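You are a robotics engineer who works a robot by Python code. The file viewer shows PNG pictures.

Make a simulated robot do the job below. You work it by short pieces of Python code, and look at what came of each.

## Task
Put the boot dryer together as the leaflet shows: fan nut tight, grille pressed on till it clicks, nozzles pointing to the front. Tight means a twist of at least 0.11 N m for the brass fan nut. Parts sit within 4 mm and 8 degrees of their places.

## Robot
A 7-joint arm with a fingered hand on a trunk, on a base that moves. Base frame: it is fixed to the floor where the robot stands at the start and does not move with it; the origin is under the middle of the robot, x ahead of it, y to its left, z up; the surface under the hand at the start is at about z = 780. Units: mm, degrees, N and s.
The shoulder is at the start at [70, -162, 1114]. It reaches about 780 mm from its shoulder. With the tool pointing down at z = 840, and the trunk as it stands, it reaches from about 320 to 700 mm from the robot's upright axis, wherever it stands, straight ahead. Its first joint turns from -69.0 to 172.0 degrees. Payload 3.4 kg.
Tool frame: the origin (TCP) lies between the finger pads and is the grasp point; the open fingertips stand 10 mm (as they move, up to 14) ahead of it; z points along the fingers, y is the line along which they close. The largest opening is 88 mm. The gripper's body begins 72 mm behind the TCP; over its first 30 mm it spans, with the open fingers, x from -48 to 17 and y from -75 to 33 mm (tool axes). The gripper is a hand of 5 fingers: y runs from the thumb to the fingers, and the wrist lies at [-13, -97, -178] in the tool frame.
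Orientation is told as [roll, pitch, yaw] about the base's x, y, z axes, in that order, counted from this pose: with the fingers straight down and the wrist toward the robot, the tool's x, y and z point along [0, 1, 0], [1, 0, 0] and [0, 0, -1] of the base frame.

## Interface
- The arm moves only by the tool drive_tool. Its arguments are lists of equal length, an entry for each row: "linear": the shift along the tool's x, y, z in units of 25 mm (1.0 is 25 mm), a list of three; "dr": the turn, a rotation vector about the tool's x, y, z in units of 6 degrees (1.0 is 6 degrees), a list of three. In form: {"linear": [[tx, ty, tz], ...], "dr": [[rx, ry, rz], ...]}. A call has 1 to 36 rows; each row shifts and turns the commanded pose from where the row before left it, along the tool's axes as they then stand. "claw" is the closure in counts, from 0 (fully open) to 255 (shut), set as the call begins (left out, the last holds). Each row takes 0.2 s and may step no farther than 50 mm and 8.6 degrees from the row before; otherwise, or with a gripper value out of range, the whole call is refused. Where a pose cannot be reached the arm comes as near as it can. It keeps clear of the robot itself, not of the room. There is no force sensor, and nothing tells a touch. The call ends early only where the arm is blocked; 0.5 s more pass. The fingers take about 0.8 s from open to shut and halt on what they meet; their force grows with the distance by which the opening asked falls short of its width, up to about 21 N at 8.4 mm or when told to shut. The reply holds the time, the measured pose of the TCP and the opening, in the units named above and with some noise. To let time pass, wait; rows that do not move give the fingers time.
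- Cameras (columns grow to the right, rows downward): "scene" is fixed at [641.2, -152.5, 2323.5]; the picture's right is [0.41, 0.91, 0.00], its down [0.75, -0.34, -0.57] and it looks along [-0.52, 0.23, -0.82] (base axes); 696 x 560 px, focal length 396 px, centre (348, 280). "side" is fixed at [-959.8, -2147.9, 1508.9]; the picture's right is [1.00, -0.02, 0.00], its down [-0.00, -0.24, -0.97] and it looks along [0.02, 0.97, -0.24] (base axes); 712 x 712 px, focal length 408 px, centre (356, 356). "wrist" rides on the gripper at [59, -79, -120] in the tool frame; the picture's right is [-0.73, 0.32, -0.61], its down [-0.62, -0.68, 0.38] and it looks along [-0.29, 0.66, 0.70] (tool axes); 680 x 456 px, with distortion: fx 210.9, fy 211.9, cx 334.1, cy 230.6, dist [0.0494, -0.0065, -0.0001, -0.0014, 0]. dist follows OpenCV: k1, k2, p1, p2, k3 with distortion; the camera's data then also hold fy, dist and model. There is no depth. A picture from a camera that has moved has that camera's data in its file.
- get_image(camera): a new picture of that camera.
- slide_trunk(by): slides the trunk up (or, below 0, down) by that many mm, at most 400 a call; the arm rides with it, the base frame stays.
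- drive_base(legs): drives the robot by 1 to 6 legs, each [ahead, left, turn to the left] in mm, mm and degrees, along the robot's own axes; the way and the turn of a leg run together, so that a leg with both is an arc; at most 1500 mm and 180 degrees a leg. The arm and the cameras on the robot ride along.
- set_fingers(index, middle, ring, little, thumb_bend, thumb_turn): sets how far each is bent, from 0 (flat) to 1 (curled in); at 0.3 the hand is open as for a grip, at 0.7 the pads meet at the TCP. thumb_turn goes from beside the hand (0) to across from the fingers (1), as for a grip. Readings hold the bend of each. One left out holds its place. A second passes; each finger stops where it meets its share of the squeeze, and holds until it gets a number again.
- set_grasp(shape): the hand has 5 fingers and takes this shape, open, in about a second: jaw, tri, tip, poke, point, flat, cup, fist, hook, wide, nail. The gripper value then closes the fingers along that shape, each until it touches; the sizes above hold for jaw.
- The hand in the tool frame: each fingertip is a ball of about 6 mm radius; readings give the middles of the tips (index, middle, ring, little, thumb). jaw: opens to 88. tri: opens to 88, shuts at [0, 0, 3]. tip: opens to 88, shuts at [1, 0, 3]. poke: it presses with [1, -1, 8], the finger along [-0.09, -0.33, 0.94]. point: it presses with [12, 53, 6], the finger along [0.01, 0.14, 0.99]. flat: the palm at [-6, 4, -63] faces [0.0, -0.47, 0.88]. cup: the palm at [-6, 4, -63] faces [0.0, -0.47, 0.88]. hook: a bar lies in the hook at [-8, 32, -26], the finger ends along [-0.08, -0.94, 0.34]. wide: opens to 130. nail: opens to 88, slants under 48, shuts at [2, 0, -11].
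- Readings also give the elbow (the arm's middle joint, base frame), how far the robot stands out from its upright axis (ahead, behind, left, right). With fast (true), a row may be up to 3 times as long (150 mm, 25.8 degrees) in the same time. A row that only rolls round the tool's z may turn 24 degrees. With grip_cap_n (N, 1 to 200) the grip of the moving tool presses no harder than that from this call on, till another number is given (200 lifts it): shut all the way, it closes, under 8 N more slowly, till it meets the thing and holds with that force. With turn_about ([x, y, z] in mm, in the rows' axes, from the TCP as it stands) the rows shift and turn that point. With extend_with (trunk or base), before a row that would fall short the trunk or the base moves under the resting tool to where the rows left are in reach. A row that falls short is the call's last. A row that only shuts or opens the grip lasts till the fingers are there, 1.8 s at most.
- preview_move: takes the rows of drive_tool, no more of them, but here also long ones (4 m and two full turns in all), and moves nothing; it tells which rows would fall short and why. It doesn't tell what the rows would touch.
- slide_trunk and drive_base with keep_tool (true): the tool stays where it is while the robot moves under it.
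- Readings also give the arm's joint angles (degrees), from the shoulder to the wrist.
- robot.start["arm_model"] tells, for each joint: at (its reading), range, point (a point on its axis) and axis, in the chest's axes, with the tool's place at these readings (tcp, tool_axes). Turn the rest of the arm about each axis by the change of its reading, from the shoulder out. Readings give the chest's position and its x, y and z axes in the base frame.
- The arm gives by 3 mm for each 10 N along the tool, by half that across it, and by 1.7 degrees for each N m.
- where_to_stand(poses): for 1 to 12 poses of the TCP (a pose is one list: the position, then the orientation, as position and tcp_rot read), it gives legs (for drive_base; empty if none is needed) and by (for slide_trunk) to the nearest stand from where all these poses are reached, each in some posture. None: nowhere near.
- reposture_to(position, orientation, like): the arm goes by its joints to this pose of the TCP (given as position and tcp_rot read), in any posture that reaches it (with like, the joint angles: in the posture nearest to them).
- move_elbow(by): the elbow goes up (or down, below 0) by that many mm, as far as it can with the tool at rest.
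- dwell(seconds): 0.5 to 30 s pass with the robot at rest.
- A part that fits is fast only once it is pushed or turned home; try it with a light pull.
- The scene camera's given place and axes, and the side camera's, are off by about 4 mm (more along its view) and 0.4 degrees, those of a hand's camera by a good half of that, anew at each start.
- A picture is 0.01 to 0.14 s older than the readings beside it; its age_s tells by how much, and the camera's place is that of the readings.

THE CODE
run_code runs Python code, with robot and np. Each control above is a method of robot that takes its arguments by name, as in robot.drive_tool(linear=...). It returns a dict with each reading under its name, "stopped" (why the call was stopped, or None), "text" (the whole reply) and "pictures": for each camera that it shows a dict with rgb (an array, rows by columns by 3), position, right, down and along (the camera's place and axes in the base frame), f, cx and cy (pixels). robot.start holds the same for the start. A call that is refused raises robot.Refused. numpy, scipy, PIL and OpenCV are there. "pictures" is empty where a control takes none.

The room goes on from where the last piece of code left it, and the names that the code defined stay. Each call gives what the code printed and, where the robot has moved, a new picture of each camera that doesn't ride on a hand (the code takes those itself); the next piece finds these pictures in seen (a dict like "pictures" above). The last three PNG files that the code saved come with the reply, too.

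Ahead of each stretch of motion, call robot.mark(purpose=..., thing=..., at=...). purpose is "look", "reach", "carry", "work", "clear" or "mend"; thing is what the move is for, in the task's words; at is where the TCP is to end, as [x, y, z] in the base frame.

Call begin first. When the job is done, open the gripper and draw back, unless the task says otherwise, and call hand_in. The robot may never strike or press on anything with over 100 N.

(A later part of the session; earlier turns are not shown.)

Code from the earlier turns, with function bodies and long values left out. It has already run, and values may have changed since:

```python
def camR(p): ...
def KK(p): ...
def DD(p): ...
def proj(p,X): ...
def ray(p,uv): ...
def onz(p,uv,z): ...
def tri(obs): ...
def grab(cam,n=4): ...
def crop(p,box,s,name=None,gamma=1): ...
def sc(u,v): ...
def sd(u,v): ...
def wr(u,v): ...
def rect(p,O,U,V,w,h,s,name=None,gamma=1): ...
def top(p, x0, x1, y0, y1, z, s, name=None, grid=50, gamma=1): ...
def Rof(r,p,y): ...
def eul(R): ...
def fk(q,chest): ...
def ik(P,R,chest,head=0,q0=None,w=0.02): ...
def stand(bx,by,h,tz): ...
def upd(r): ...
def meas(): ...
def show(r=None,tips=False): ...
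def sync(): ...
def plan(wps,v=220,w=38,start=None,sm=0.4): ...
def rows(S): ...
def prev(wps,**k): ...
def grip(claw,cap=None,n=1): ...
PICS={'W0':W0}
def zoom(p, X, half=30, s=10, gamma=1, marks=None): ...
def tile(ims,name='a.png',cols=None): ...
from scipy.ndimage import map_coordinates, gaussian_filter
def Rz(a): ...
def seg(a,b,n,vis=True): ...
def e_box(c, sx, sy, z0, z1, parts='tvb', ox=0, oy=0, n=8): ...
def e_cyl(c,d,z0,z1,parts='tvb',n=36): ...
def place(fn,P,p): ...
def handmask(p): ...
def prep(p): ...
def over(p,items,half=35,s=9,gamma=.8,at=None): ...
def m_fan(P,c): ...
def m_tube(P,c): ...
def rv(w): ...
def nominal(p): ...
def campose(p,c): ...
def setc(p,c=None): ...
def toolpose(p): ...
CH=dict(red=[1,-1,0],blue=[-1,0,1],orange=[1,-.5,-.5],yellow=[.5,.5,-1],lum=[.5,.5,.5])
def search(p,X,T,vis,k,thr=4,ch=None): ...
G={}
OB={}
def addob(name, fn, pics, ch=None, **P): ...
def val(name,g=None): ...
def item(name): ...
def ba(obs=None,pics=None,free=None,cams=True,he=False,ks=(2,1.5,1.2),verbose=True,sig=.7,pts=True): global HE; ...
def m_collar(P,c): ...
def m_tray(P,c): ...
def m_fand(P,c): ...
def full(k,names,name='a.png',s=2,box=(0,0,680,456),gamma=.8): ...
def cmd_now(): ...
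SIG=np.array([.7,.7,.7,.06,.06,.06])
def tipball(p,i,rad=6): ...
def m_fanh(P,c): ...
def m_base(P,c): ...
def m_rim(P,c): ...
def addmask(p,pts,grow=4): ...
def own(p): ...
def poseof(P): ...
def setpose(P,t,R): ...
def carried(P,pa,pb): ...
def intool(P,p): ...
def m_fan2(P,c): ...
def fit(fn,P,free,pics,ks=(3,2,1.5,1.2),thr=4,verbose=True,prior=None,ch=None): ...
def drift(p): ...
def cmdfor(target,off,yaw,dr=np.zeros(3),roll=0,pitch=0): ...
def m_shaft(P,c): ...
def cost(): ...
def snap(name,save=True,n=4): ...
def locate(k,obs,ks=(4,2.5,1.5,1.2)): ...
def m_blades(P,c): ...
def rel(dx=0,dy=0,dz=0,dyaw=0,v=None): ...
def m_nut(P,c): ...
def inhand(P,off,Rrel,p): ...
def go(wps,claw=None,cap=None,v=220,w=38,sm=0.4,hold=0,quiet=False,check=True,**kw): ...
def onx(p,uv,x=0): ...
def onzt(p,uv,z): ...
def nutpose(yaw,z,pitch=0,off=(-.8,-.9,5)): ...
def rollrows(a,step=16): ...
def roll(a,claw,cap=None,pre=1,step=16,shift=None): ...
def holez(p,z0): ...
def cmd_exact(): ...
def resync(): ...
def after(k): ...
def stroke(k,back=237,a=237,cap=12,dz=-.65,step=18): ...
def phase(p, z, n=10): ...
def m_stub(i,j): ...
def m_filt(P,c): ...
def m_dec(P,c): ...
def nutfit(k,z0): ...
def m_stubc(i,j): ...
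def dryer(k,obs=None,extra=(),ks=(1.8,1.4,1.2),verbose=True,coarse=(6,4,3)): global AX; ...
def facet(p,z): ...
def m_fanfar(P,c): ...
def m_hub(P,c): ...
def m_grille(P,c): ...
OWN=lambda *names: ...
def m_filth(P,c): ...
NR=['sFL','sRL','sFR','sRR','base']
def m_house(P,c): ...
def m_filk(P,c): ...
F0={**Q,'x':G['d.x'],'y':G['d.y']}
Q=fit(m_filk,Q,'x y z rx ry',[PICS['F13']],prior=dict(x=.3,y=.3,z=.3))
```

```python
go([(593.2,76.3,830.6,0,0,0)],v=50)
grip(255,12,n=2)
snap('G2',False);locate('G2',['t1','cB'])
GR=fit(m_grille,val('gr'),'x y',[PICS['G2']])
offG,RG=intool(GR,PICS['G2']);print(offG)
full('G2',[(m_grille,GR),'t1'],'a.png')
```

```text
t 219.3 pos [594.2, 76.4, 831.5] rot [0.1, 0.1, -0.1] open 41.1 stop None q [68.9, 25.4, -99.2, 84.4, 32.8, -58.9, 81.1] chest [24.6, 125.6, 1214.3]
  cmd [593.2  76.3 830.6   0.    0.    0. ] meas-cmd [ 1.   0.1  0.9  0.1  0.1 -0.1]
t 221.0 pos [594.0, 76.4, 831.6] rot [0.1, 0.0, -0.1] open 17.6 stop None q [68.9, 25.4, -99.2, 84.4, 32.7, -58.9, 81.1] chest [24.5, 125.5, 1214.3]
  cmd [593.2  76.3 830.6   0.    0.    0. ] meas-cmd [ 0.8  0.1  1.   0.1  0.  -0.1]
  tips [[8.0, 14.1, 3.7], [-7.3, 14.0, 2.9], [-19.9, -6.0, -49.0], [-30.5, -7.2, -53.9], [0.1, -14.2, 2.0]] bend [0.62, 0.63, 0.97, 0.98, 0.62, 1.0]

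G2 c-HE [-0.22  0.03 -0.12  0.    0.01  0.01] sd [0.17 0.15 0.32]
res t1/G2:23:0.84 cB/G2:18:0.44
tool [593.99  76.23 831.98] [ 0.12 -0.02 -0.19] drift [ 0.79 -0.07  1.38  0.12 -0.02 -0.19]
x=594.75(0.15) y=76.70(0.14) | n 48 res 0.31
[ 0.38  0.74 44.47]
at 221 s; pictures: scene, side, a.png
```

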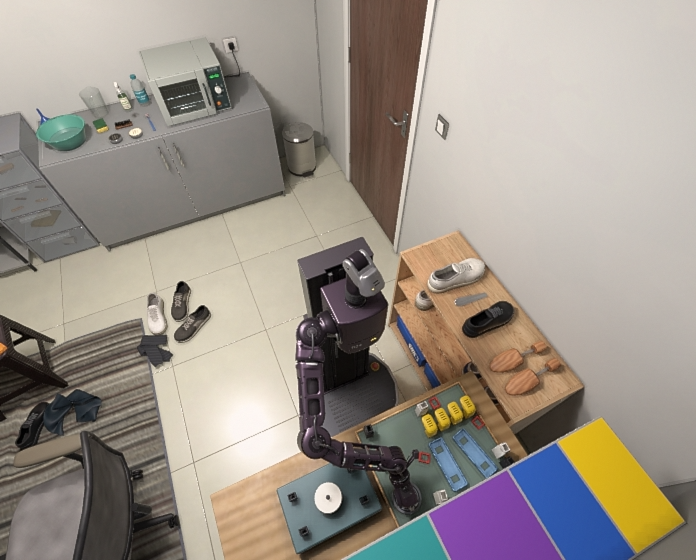

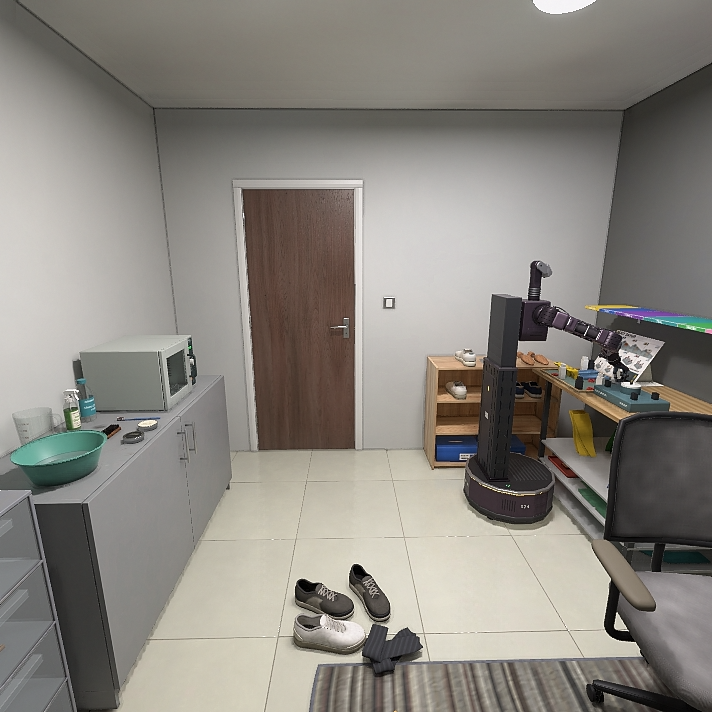

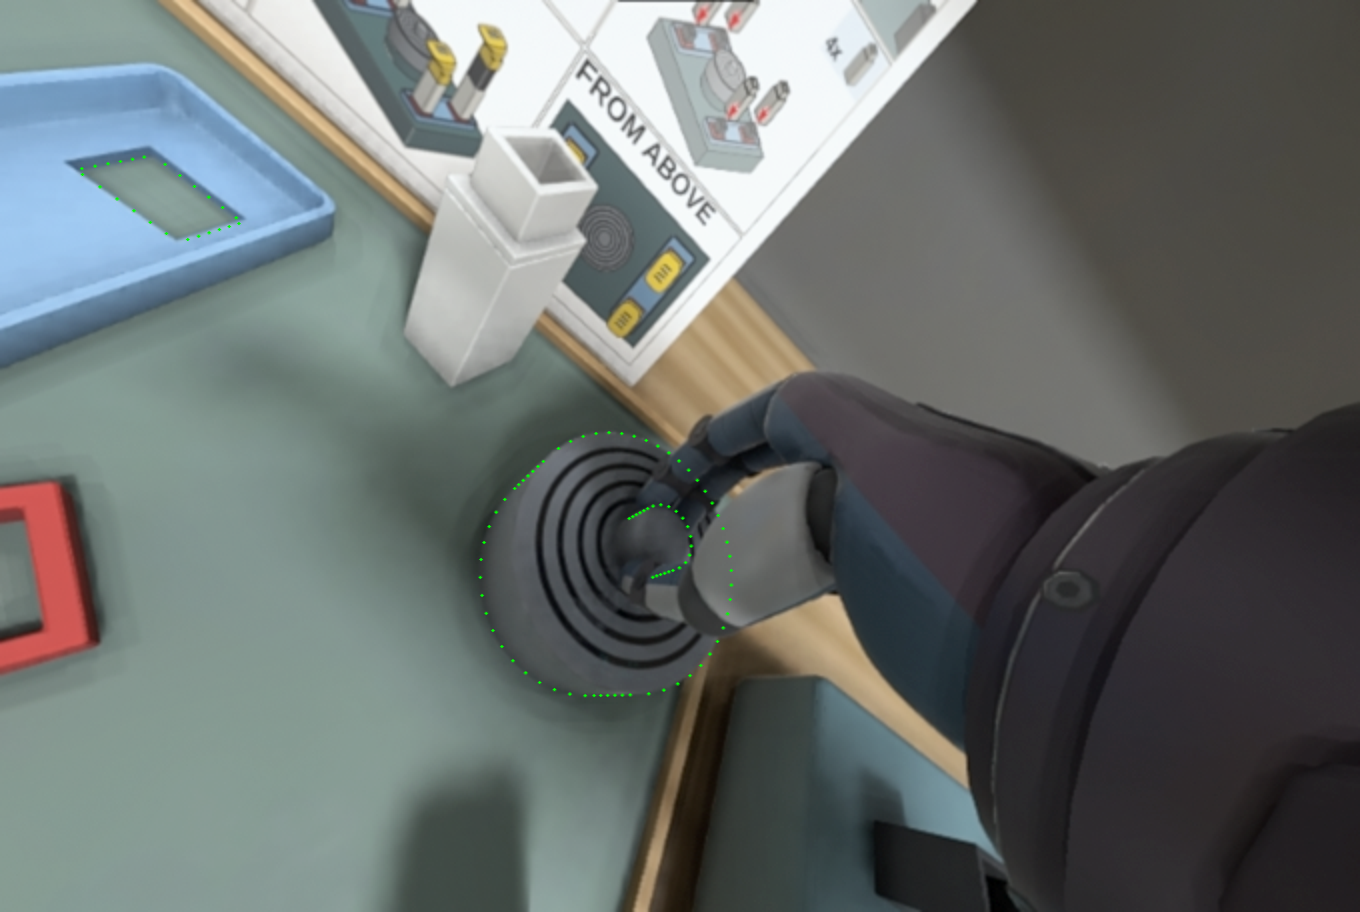

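```python
robot.mark(purpose='carry',thing='grille',at=[492,-165,928])
tg=cmdfor([G['d.x'],G['d.y']+0.3,879.7+4],offG,0,np.array([-0.4,0.6,0.6]));print(tg)
go([(593.2,76.3,860,0,0,0,100),(580,30,945,0,0,0),(tg[0]+3,tg[1]+12,948,0,0,0),tuple(tg)+(60,)]);show(tips=True)
snap('G3',False);dryer('G3',NR)
Gh=inhand(GR,offG,RG,PICS['G3']);print(poseof(Gh)[0]-[G['d.x'],G['d.y'],879.7])
def m_grr(P,c):
    o=m_grille(P,c)
    return o
G2=fit(m_grille,Gh,'x y',[PICS['G3']]);print(poseof(G2)[0]-[G['d.x'],G['d.y'],879.7])
full('G3',NR+[(m_grille,Gh)],'a.png')
```

```text
[ 491.78 -166.15  927.57    0.      0.      0.  ]
t 224.1 pos [492.0, -167.7, 927.5] rot [0.1, 0.0, -0.1] open 16.1 stop None q [77.7, 75.7, -98.3, 116.8, 45.1, -49.6, 59.5] chest [24.2, 124.1, 1210.9]
  cmd [ 491.78 -166.15  927.57    0.      0.      0.  ] meas-cmd [ 0.22 -1.55 -0.07  0.1   0.   -0.1 ]
t 224.1 pos [492.0, -167.7, 927.5] rot [0.1, 0.0, -0.1] open 16.1 stop None q [77.7, 75.7, -98.3, 116.8, 45.1, -49.6, 59.5] chest [24.2, 124.1, 1210.9]
  cmd [ 491.78 -166.15  927.57    0.      0.      0.  ] meas-cmd [ 0.22 -1.55 -0.07  0.1   0.   -0.1 ]
  tips [[6.9, 14.6, 3.6], [-8.4, 14.1, 3.1], [-20.9, -4.2, -54.4], [-31.2, -4.8, -58.8], [0.2, -15.5, 2.5]] bend [0.63, 0.63, 1.0, 1.0, 0.63, 1.0]
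d.x=492.00(0.70) d.y=-165.01(0.70) d.yaw=0.01(0.07)
G3 c-HE [-0.   -0.    0.62 -0.01  0.01  0.  ] sd [0.7  0.7  0.13]
res sFL/G3:71:0.42 sRL/G3:69:0.16 sFR/G3:64:0.23 base/G3:22:0.33
tool [ 491.82 -167.72  926.75] [ 0.11 -0.07 -0.19] drift [ 0.04 -1.57 -0.81  0.11 -0.07 -0.19]
[ 0.62 -2.26  2.59]
x=491.80(0.13) y=-167.39(0.16) | n 52 res 0.37
[-0.2  -2.38  2.59]
at 224 s; pictures: scene, side, a.png
```

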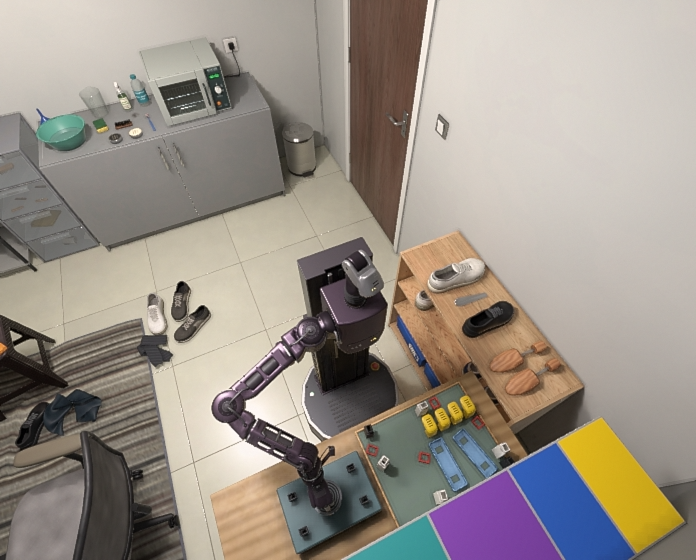

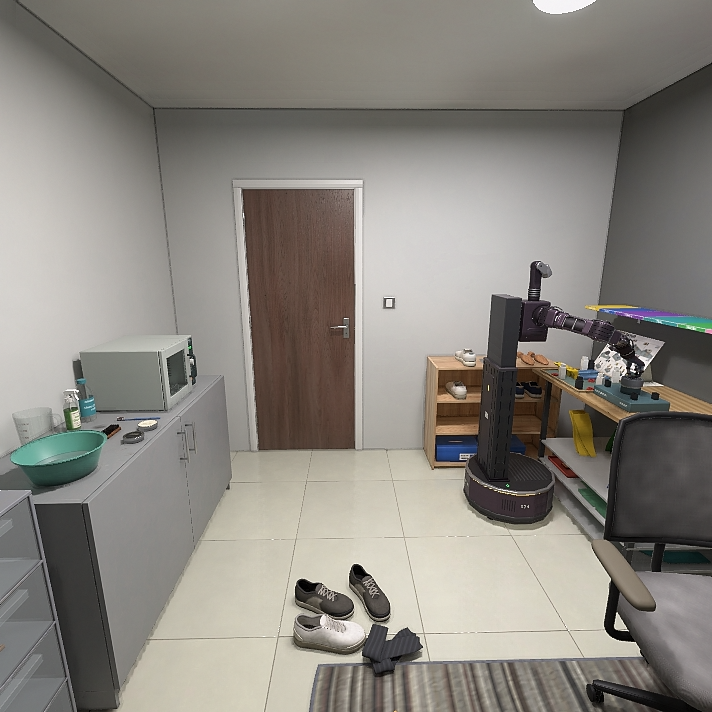

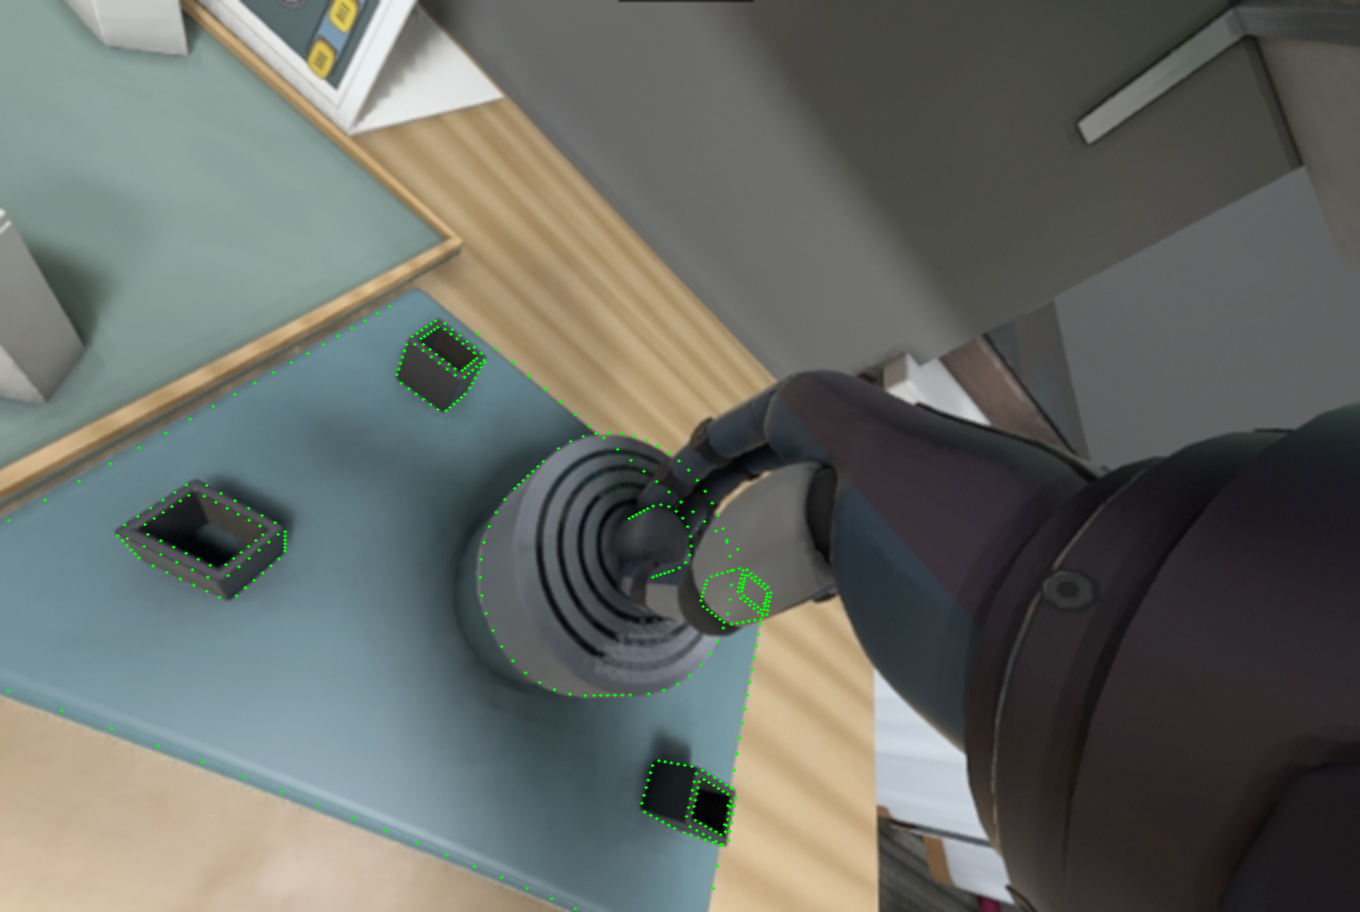

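```python
G2b=fit(m_grille,Gh,'x y z rx ry',[PICS['G3']],prior=dict(x=.3,y=.3,z=.3));print(poseof(G2b)[0]-[G['d.x'],G['d.y'],879.7])
go([rel(0.2,2.9,-1.0)],v=12,hold=1)
snap('G4',False);dryer('G4',NR)
Gh=inhand(GR,offG,RG,PICS['G4'])
G2=fit(m_grille,Gh,'x y',[PICS['G4']]);print(poseof(G2)[0]-[G['d.x'],G['d.y'],879.7])
G2b=fit(m_grille,Gh,'x y z rx ry',[PICS['G4']],prior=dict(x=.3,y=.3,z=.3));print(poseof(G2b)[0]-[G['d.x'],G['d.y'],879.7])
tile([over(PICS['G4'],[(m_grille,G2)],half=80,s=6)],'a.png',1)
```

```text
x=491.89(0.21) y=-167.53(0.19) z=881.15(0.35) rx=0.05(0.63) ry=0.81(0.73) | n 56 res 0.27
[-0.1  -2.52  1.45]
t 225.1 pos [492.4, -164.4, 927.1] rot [0.1, 0.1, -0.1] open 16.1 stop None q [77.6, 75.5, -98.2, 117.3, 44.6, -50.1, 60.1] chest [24.3, 124.1, 1210.9]
  cmd [ 491.98 -163.25  926.57    0.      0.      0.  ] meas-cmd [ 0.42 -1.15  0.53  0.1   0.1  -0.1 ]
d.x=491.83(0.71) d.y=-165.72(0.70) d.yaw=-0.17(0.08)
G4 c-HE [ 0.    0.    1.01  0.01 -0.07 -0.  ] sd [0.7  0.7  0.14]
res sFL/G4:36:0.42 sRL/G4:71:0.43 sFR/G4:33:0.52 base/G4:37:0.42
tool [ 492.42 -165.03  926.28] [ 0.    0.01 -0.18] drift [ 0.44 -1.77 -0.28  0.    0.01 -0.18]
x=492.37(0.08) y=-164.85(0.09) | n 49 res 0.24
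[0.53 0.87 2.12]
x=492.42(0.14) y=-164.98(0.13) z=880.72(0.23) rx=-0.06(0.46) ry=1.00(0.51) | n 54 res 0.19
[0.58 0.74 1.02]
at 225 s; pictures: scene, side, a.png
```

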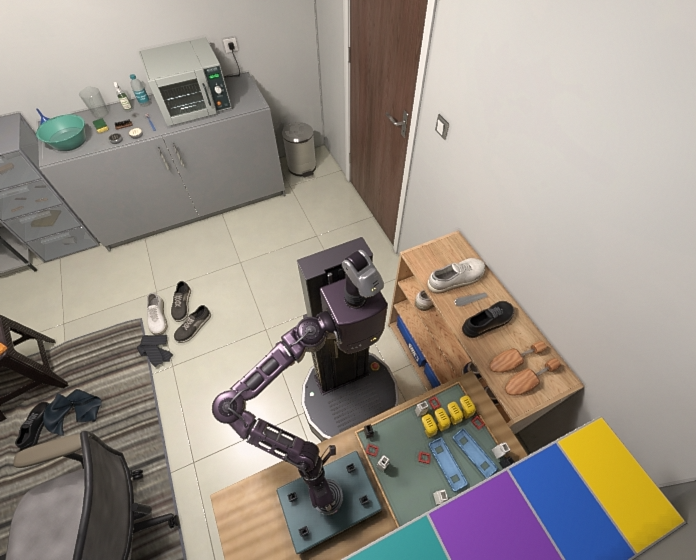

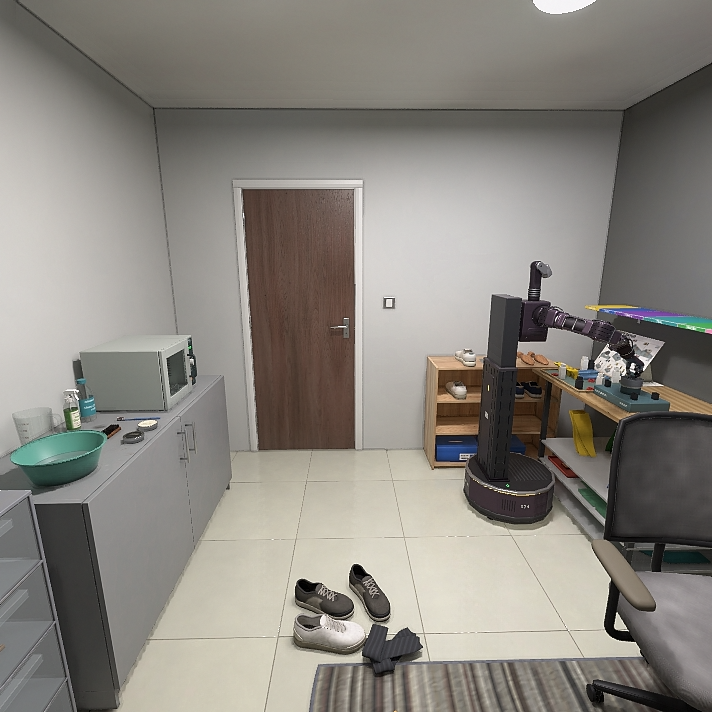

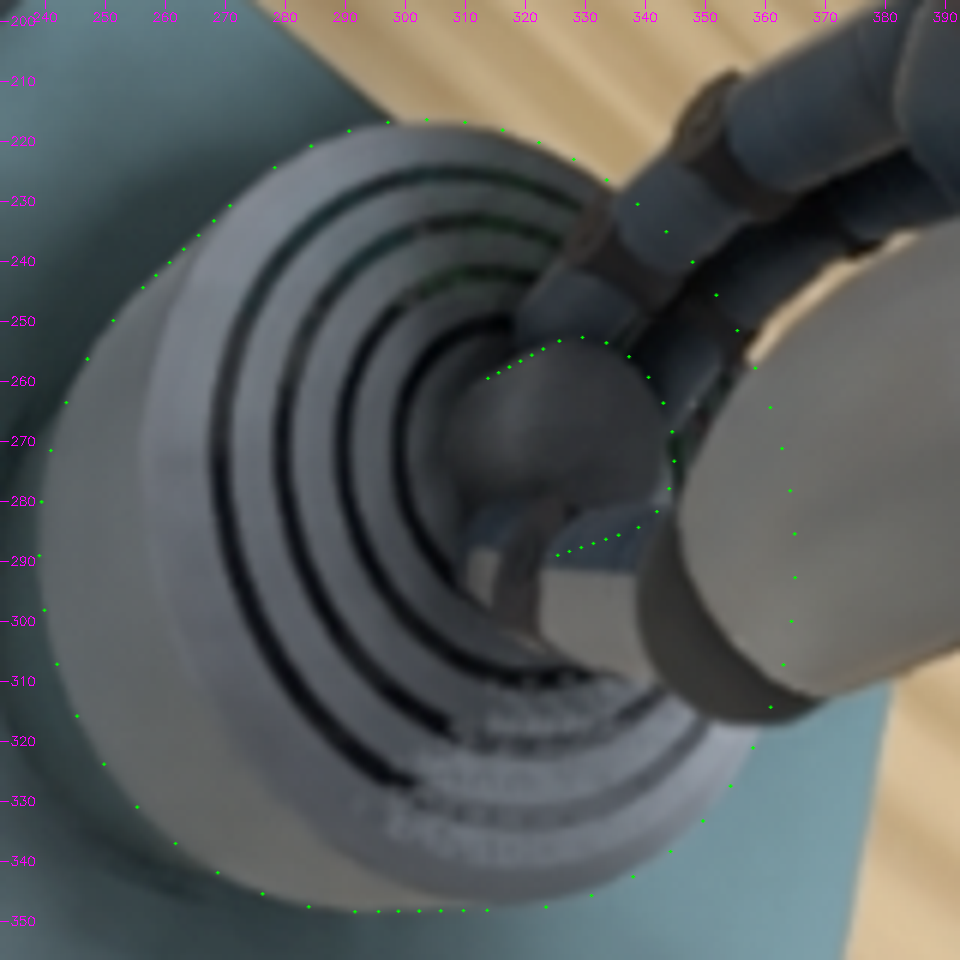

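```python
def dryer2(k,obs=None,starts=((0,0),(0,1),(0,-1),(1,0),(-1,0)),verbose=True,**kw):
    # multi-start version: keeps the start with most matches and least residue
    obs=NR if obs is None else obs
    x0=(G['d.x'],G['d.y'],G['d.yaw']);best=None;p=PICS[k]
    for s in starts:
        G['d.x'],G['d.y'],G['d.yaw']=x0[0]+s[0],x0[1]+s[1],x0[2]
        dryer(k,obs,verbose=False,coarse=(3,2.5) if s==(0,0) else (),ks=(1.8,1.5,1.4,1.2),**kw)
        sc=0
        for o in obs:
            X,T,v=place(*item(o),p);c=search(p,X,T,v,1.2,4,OB[o]['ch'])
            e=((proj(p,X)-c[0])*c[1]).sum(1)[c[2]];sc+=np.exp(-e**2/2/.4**2).sum()
        if verbose: print(s,'score %.0f'%sc,np.round(p['dry'],2),np.round(toolpose(p)[0]-[G['d.x'],G['d.y'],0],2))
        if best is None or sc>best[0]: best=(sc,p['dry'],p['c'].copy())
    G['d.x'],G['d.y'],G['d.yaw']=best[1];p['c']=best[2];p['dry']=best[1]
    print('best',np.round(best[1],2),'tool',toolpose(p)[0],'drift',drift(p))
```

```text
at 225 s; pictures: none, as the robot has not moved
```

```python
def escore(p,X,T,ch=None,sat=12):
    prep(p);u=proj(p,X);t=proj(p,X+T*.2)-u;t/=np.maximum(np.linalg.norm(t,axis=1),1e-9)[:,None];nn=np.c_[-t[:,1],t[:,0]]
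    H,W=p['m'].shape;ok=(u[:,0]>3)&(u[:,0]<W-4)&(u[:,1]>3)&(u[:,1]<H-4)
    ui=np.clip(u.round().astype(int),0,[W-1,H-1]);ok&=p['m'][ui[:,1],ui[:,0]]==0
    f=lambda q:np.stack([map_coordinates(g,[q[:,1],q[:,0]],order=1,mode='nearest') for g in p['g']],-1)
    d=f(u+nn*.5)-f(u-nn*.5)
    g=abs(d@np.array(CH[ch],float)) if ch else np.linalg.norm(d,axis=1)
    return (np.sqrt(g)*ok).sum()
def gridfit(p,items,rng=(2.5,2.5,2.5),step=.625):
    # best common shift of the models against the picture
    M=[]
    for fn,P,ch in items:
        X,T,v=place(fn,P,p);M.append((X[v],T[v],ch))
    ax=[np.arange(-r,r+1e-6,step) if r>0 else [0.] for r in rng];best=None
    for dx in ax[0]:
        for dy in ax[1]:
            for dz in ax[2]:
                d=np.array([dx,dy,dz]);s=sum(escore(p,X+d,T,ch) for X,T,ch in M)
                if best is None or s>best[0]: best=(s,d)
    return best[1]
def loc2(k,obs,free=(),rng=(2.5,2.5,2.5),ks=(1.5,1.3,1.2),verbose=True,keep=False,step=.83):
    p=PICS[k];setc(p);d=gridfit(p,[(*item(o),OB[o]['ch']) for o in obs],rng,step)
    c=p['c'].copy();c[:3]-=p['Rn'].T@d;setc(p,c)
    add=[o for o in obs if k not in OB[o]['pics']]
    for o in add: OB[o]['pics'].append(k)
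    ba(obs=list(obs),pics=[k],free=list(free),ks=ks,verbose=verbose)
    if not keep:
        for o in add: OB[o]['pics'].remove(k)
    t,R=toolpose(p);p['dry']=(G['d.x'],G['d.y'],G['d.yaw'])
    if verbose: print('grid',d,'tool',t,eul(R),'drift',drift(p))
G['d.x'],G['d.y'],G['d.yaw']=492.15,-165.0,0.0
import time;t0=time.time()
for k in ['G3','G4']:
    loc2(k,NR)
    Gh=inhand(GR,offG,RG,PICS[k])
    G2=fit(m_grille,Gh,'x y',[PICS[k]]);print(poseof(G2)[0]-[G['d.x'],G['d.y'],879.7])
print(time.time()-t0,SIG)
```

```text
G3 c-HE [ 0.    0.14  0.61 -0.01  0.01  0.  ] sd [0.11 0.09 0.13]
res sFL/G3:72:0.41 sRL/G3:69:0.16 sFR/G3:64:0.22 base/G3:22:0.33
grid [-0.01 -0.01  0.82] tool [ 491.97 -167.72  926.76] [ 0.11 -0.07 -0.19] drift [ 0.19 -1.57 -0.81  0.11 -0.07 -0.19]
x=491.95(0.13) y=-167.38(0.16) | n 52 res 0.37
[-0.2  -2.38  2.59]

G4 c-HE [ 0.47 -1.02  0.66 -0.01  0.02  0.02] sd [0.1  0.09 0.13]
res sFL/G4:72:0.44 sRL/G4:70:0.20 sFR/G4:62:0.26 base/G4:22:0.25
grid [ 0.82 -0.84  0.82] tool [ 491.4  -164.55  926.64] [ 0.1  -0.01 -0.2 ] drift [-0.58 -1.3   0.07  0.1  -0.01 -0.2 ]
x=491.36(0.08) y=-164.30(0.09) | n 49 res 0.24
[-0.79  0.7   2.47]
2.834510087966919 [0.7  0.7  0.7  0.06 0.06 0.06]
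at 225 s; pictures: none, as the robot has not moved
```

```python
def gcheck(k,save=True):
    snap(k,False);loc2(k,NR,verbose=False);p=PICS[k];t,R=toolpose(p)
    Gh=inhand(GR,offG,RG,p);a=poseof(Gh)[0]-[G['d.x'],G['d.y'],0]
    Q=fit(m_grille,Gh,'x y z rx ry',[p],ks=(4,3,2,1.5,1.2),prior=dict(x=.3,y=.3,z=.1))
    print('tool',t,'drift',drift(p),'\n rigid',a,'seen',poseof(Q)[0]-[G['d.x'],G['d.y'],0])
    if save: tile([over(p,[(m_grille,Q)],half=85,s=5)],'a.png',1)
    return Q
robot.mark(purpose='work',thing='grille',at=[492,-164,905])
go([rel(0.7,-0.1,-1.5),rel(0.7,-0.1,-14)],v=20);show(tips=True)
Q=gcheck('G5')
```

```text
t 226.7 pos [492.7, -164.6, 911.8] rot [0.1, 0.0, -0.1] open 16.1 stop None q [75.6, 74.4, -99.5, 115.9, 41.4, -48.1, 62.5] chest [24.4, 124.0, 1214.3]
  cmd [ 492.68 -163.35  912.57    0.      0.      0.  ] meas-cmd [ 0.02 -1.25 -0.77  0.1   0.   -0.1 ]
t 226.7 pos [492.7, -164.6, 911.8] rot [0.1, 0.0, -0.1] open 16.1 stop None q [75.6, 74.4, -99.5, 115.9, 41.4, -48.1, 62.5] chest [24.4, 124.0, 1214.3]
  cmd [ 492.68 -163.35  912.57    0.      0.      0.  ] meas-cmd [ 0.02 -1.25 -0.77  0.1   0.   -0.1 ]
  tips [[6.9, 14.6, 3.6], [-8.4, 14.1, 3.1], [-20.9, -4.2, -54.4], [-31.2, -4.8, -58.8], [-0.2, -14.3, 1.6]] bend [0.63, 0.63, 1.0, 1.0, 0.63, 1.0]
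x=491.50(0.13) y=-163.71(0.11) z=867.80(0.21) rx=-0.12(0.39) ry=0.66(0.48) | n 55 res 0.17
tool [ 491.47 -163.79  913.14] drift [-1.21 -0.44  0.57  0.1  -0.04 -0.17] 
 rigid [  0.09   1.66 868.67] seen [ -0.65   1.29 867.8 ]
at 227 s; pictures: scene, side, a.png
```

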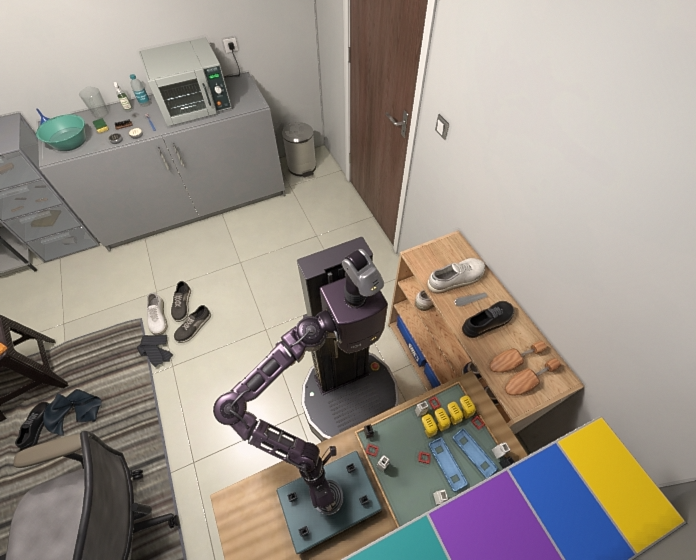

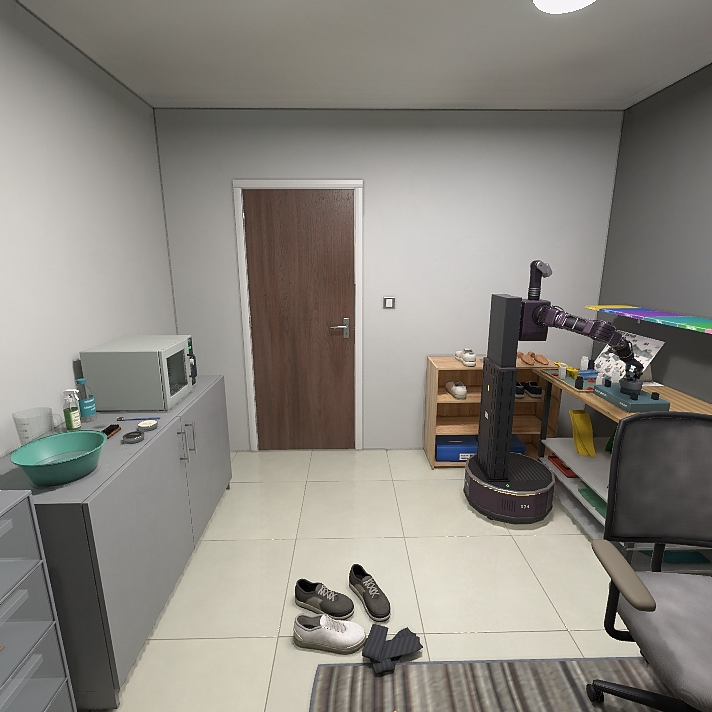

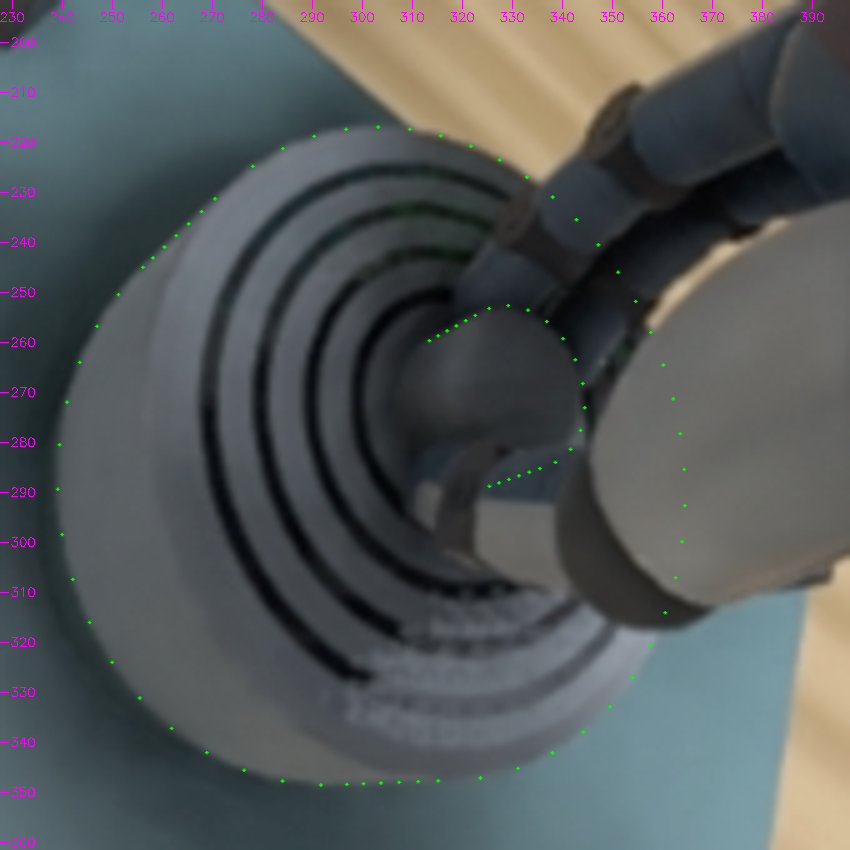

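```python
go([rel(0.4,-0.9,-2),rel(0.4,-0.9,-9)],v=15,hold=1);show(tips=True)
Q=gcheck('G6')
```

```text
t 228.2 pos [493.4, -163.5, 907.3] rot [0.1, -0.1, -0.2] open 17.5 stop None q [74.6, 73.8, -99.5, 114.9, 40.2, -47.3, 63.3] chest [23.8, 124.8, 1215.4]
  cmd [ 493.08 -164.25  903.57    0.      0.      0.  ] meas-cmd [ 0.32  0.75  3.73  0.1  -0.1  -0.2 ]
t 228.2 pos [493.4, -163.5, 907.3] rot [0.1, -0.1, -0.2] open 17.5 stop None q [74.6, 73.8, -99.5, 114.9, 40.2, -47.3, 63.3] chest [23.8, 124.8, 1215.4]
  cmd [ 493.08 -164.25  903.57    0.      0.      0.  ] meas-cmd [ 0.32  0.75  3.73  0.1  -0.1  -0.2 ]
  tips [[6.7, 13.2, 3.1], [-7.5, 13.3, 2.8], [-20.9, -4.2, -54.4], [-31.2, -4.8, -58.8], [-0.8, -15.9, 1.6]] bend [0.64, 0.64, 1.0, 1.0, 0.61, 1.0]
x=492.15(0.14) y=-164.92(0.13) z=862.71(0.23) rx=-0.20(0.49) ry=0.07(0.56) | n 53 res 0.19
tool [ 492.56 -164.44  907.1 ] drift [-0.52 -0.19  3.53  0.08 -0.2  -0.27] 
 rigid [  1.31   0.99 862.64] seen [ -0.     0.08 862.71]
at 228 s; pictures: scene, side, a.png
```

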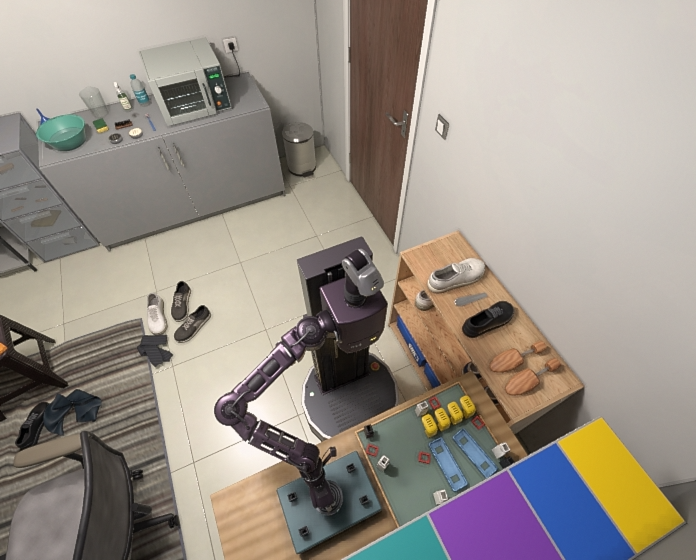

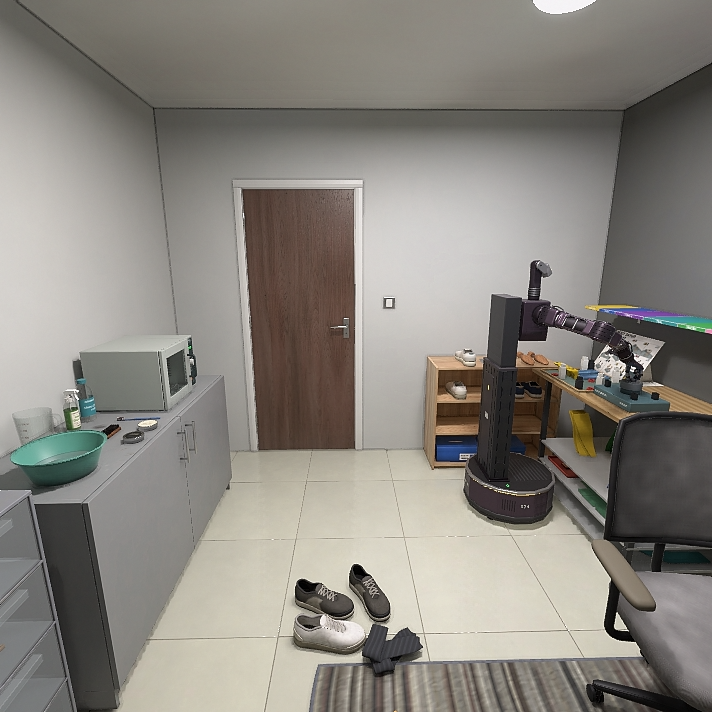

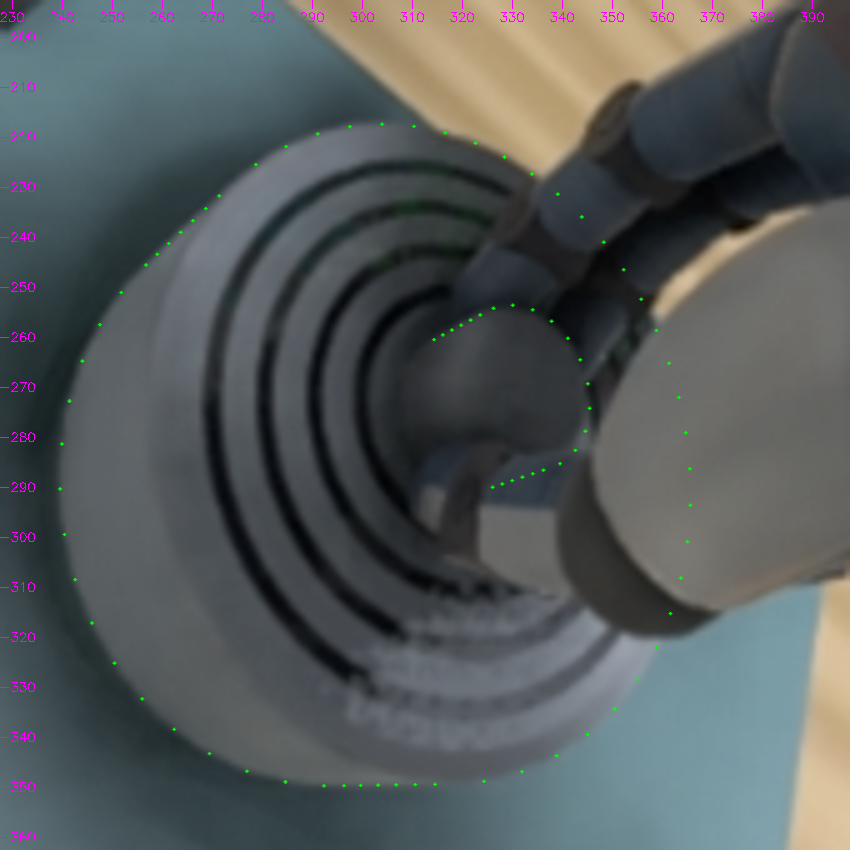

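```python
go([rel(-0.3,0,-5)],v=12,hold=2);show(tips=True)
Q=gcheck('G7')
```

```text
t 229.7 pos [493.3, -163.5, 906.7] rot [0.2, -0.4, -0.1] open 18.1 stop None q [74.3, 73.9, -99.4, 114.6, 39.8, -46.7, 63.3] chest [22.9, 124.1, 1216.6]
  cmd [ 492.78 -164.25  898.57    0.      0.      0.  ] meas-cmd [ 0.52  0.75  8.13  0.2  -0.4  -0.1 ]
t 229.7 pos [493.3, -163.5, 906.7] rot [0.2, -0.4, -0.1] open 18.1 stop None q [74.3, 73.9, -99.4, 114.6, 39.8, -46.7, 63.3] chest [22.9, 124.1, 1216.6]
  cmd [ 492.78 -164.25  898.57    0.      0.      0.  ] meas-cmd [ 0.52  0.75  8.13  0.2  -0.4  -0.1 ]
  tips [[6.7, 13.2, 3.1], [-6.2, 13.4, 2.2], [-20.9, -4.2, -54.4], [-31.2, -4.8, -58.8], [-0.8, -15.9, 1.6]] bend [0.64, 0.64, 1.0, 1.0, 0.6, 1.0]
x=492.14(0.11) y=-164.87(0.10) z=862.58(0.18) rx=0.03(0.35) ry=0.22(0.41) | n 53 res 0.14
tool [ 492.64 -164.69  906.33] drift [-0.14 -0.43  7.76  0.11 -0.48 -0.16] 
 rigid [  1.61   0.77 861.87] seen [ -0.01   0.13 862.58]
at 230 s; pictures: scene, side, a.png
```

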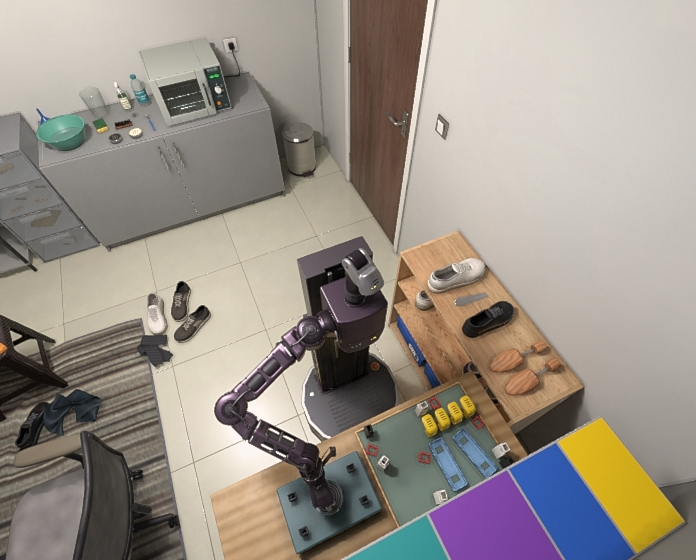

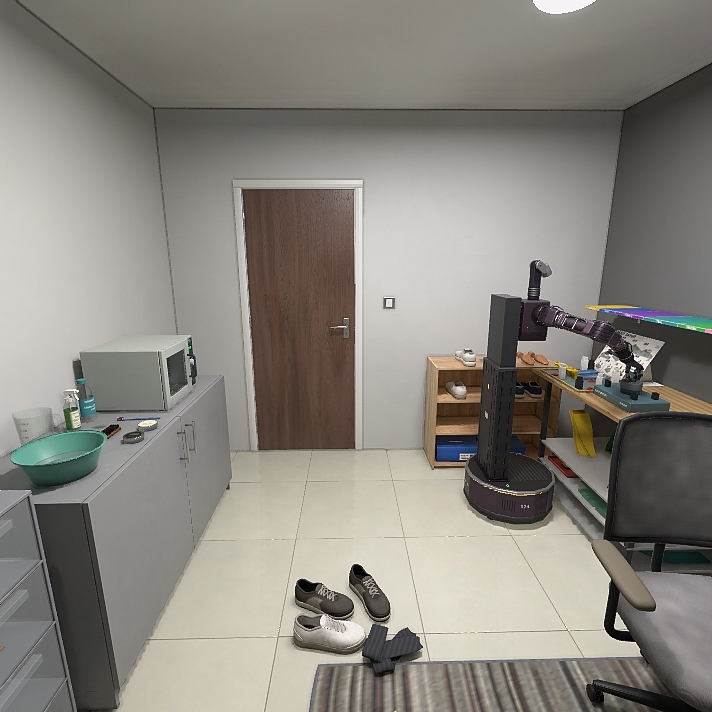

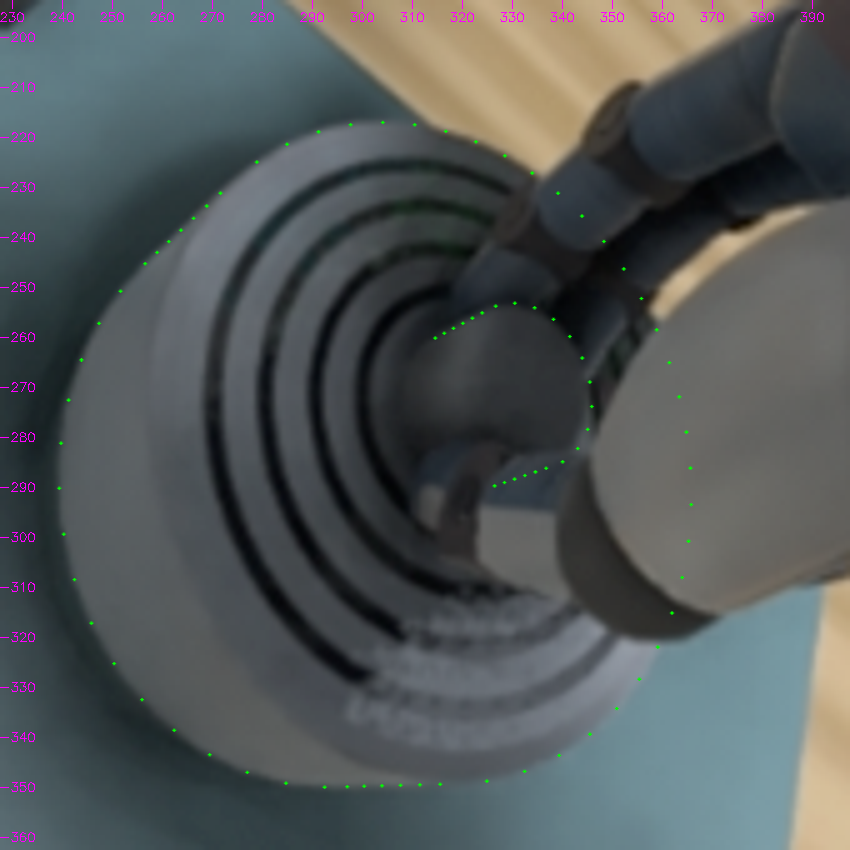

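```python
go([rel(-0.4,0,8.5)],claw=255,cap=3,v=20,hold=2,quiet=True)
go([rel(0,0,4.5)],v=10,hold=1);show(tips=True)
Q=gcheck('G8')
```

```text
t 232.5 pos [492.1, -164.8, 911.0] rot [0.1, 0.1, 0.0] open 15.1 stop None q [74.9, 74.3, -99.0, 115.5, 41.3, -47.9, 62.3] chest [24.7, 124.1, 1214.7]
  cmd [ 492.38 -164.25  911.57    0.      0.      0.  ] meas-cmd [-0.28 -0.55 -0.57  0.1   0.1   0.  ]
t 232.5 pos [492.1, -164.8, 911.0] rot [0.1, 0.1, 0.0] open 15.1 stop None q [74.9, 74.3, -99.0, 115.5, 41.3, -47.9, 62.3] chest [24.7, 124.1, 1214.7]
  cmd [ 492.38 -164.25  911.57    0.      0.      0.  ] meas-cmd [-0.28 -0.55 -0.57  0.1   0.1   0.  ]
  tips [[6.9, 13.5, 3.7], [-7.2, 14.1, 4.4], [-21.4, -4.9, -52.4], [-30.7, -6.1, -57.2], [0.9, -16.1, 3.2]] bend [0.61, 0.62, 0.99, 1.0, 0.63, 1.0]
x=492.05(0.14) y=-164.90(0.13) z=862.99(0.24) rx=-0.24(0.42) ry=0.01(0.51) | n 57 res 0.21
tool [ 492.12 -164.85  910.65] drift [-0.26 -0.6  -0.91  0.06 -0.03 -0.16] 
 rigid [  0.74   0.57 866.19] seen [ -0.1    0.1  862.99]
at 233 s; pictures: scene, side, a.png
```

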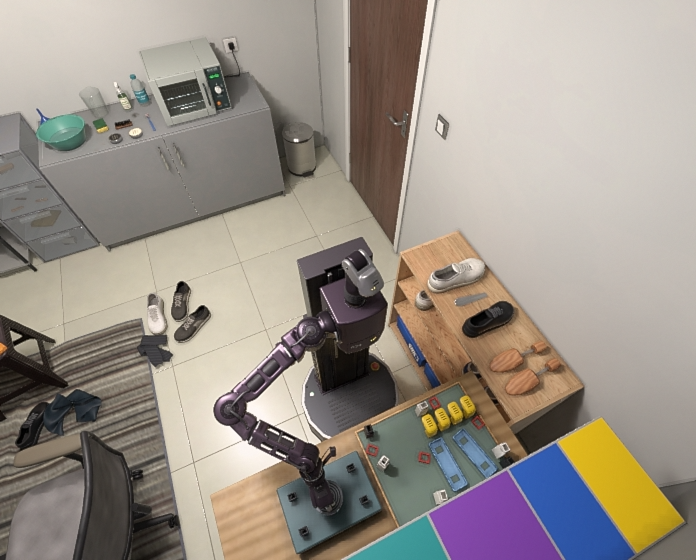

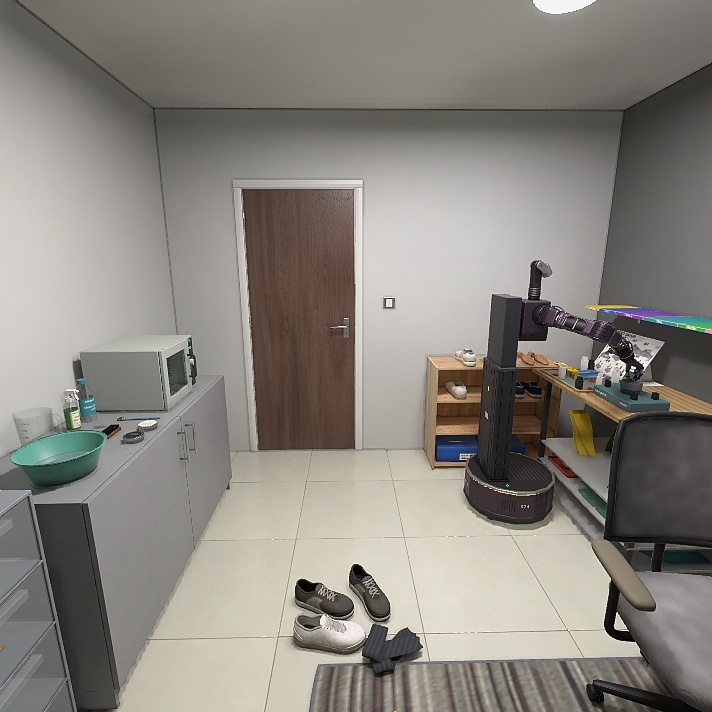

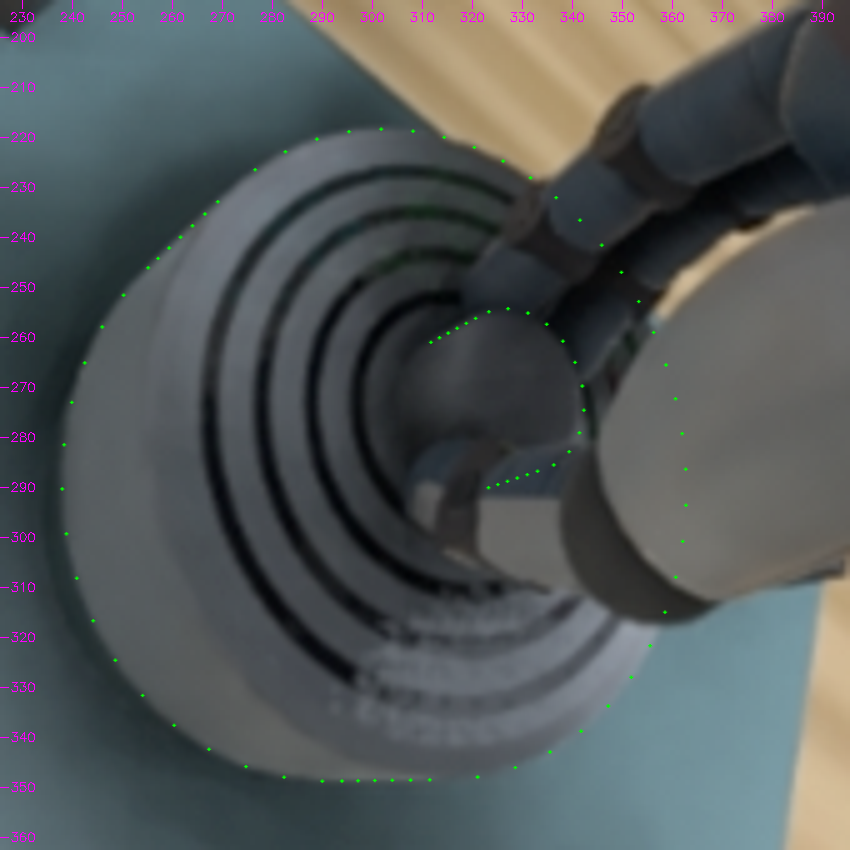

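```python
def e_rr(c,sx,sy,z,r,vis='all',n=(14,6)):
    a,b=sx/2,sy/2;fv=[c[1]>b,c[0]<-a,c[1]<-b,c[0]>a];o=[]
    S=[((a-r,b),(-a+r,b),n[0]),((-a,b-r),(-a,-b+r),n[1]),((-a+r,-b),(a-r,-b),n[0]),((a,-b+r),(a,b-r),n[1])]
    for i,(p,q,m) in enumerate(S):
        o.append(seg((*p,z),(*q,z),m,True if vis=='all' else (fv[i] if vis=='near' else not fv[i])))
    return o
def m_trayo(P,c): return e_rr(c,P['L'],P['W'],P['h'],9,'far')+e_rr(c,P['L0'],P['W0'],0,9,'near')
def m_trayall(P,c): return m_trayo(P,c)+m_tray(P,c)
T1=val('t1');print(T1,OB['t1']['pics'])
T1.update(L=175,W=60,h=12,L0=172,W0=56)
pk=[k for k in OB['t1']['pics']]
ims=[]
for k in ['G1','F6','F7']+pk[:3]:
    ims.append(over(PICS[k],[(m_trayall,T1)],half=75,s=4))
tile(ims,'a.png',3)
```

```text
{'x': np.float64(561.1931926391958), 'y': np.float64(261.26294871186667), 'z': 787.52, 'yaw': np.float64(0.29538651022433243), 'ix': np.float64(21.07263240192222), 'iy': np.float64(27.38971173948977), 'pitch': np.float64(103.82681191979717), 't': 2.0} ['W0', 'W1', 'W2', 'W3', 'W4', 'F1', 'F2', 'F3', 'F6', 'F8', 'G1', 'G2']
at 233 s; pictures: a.png
```

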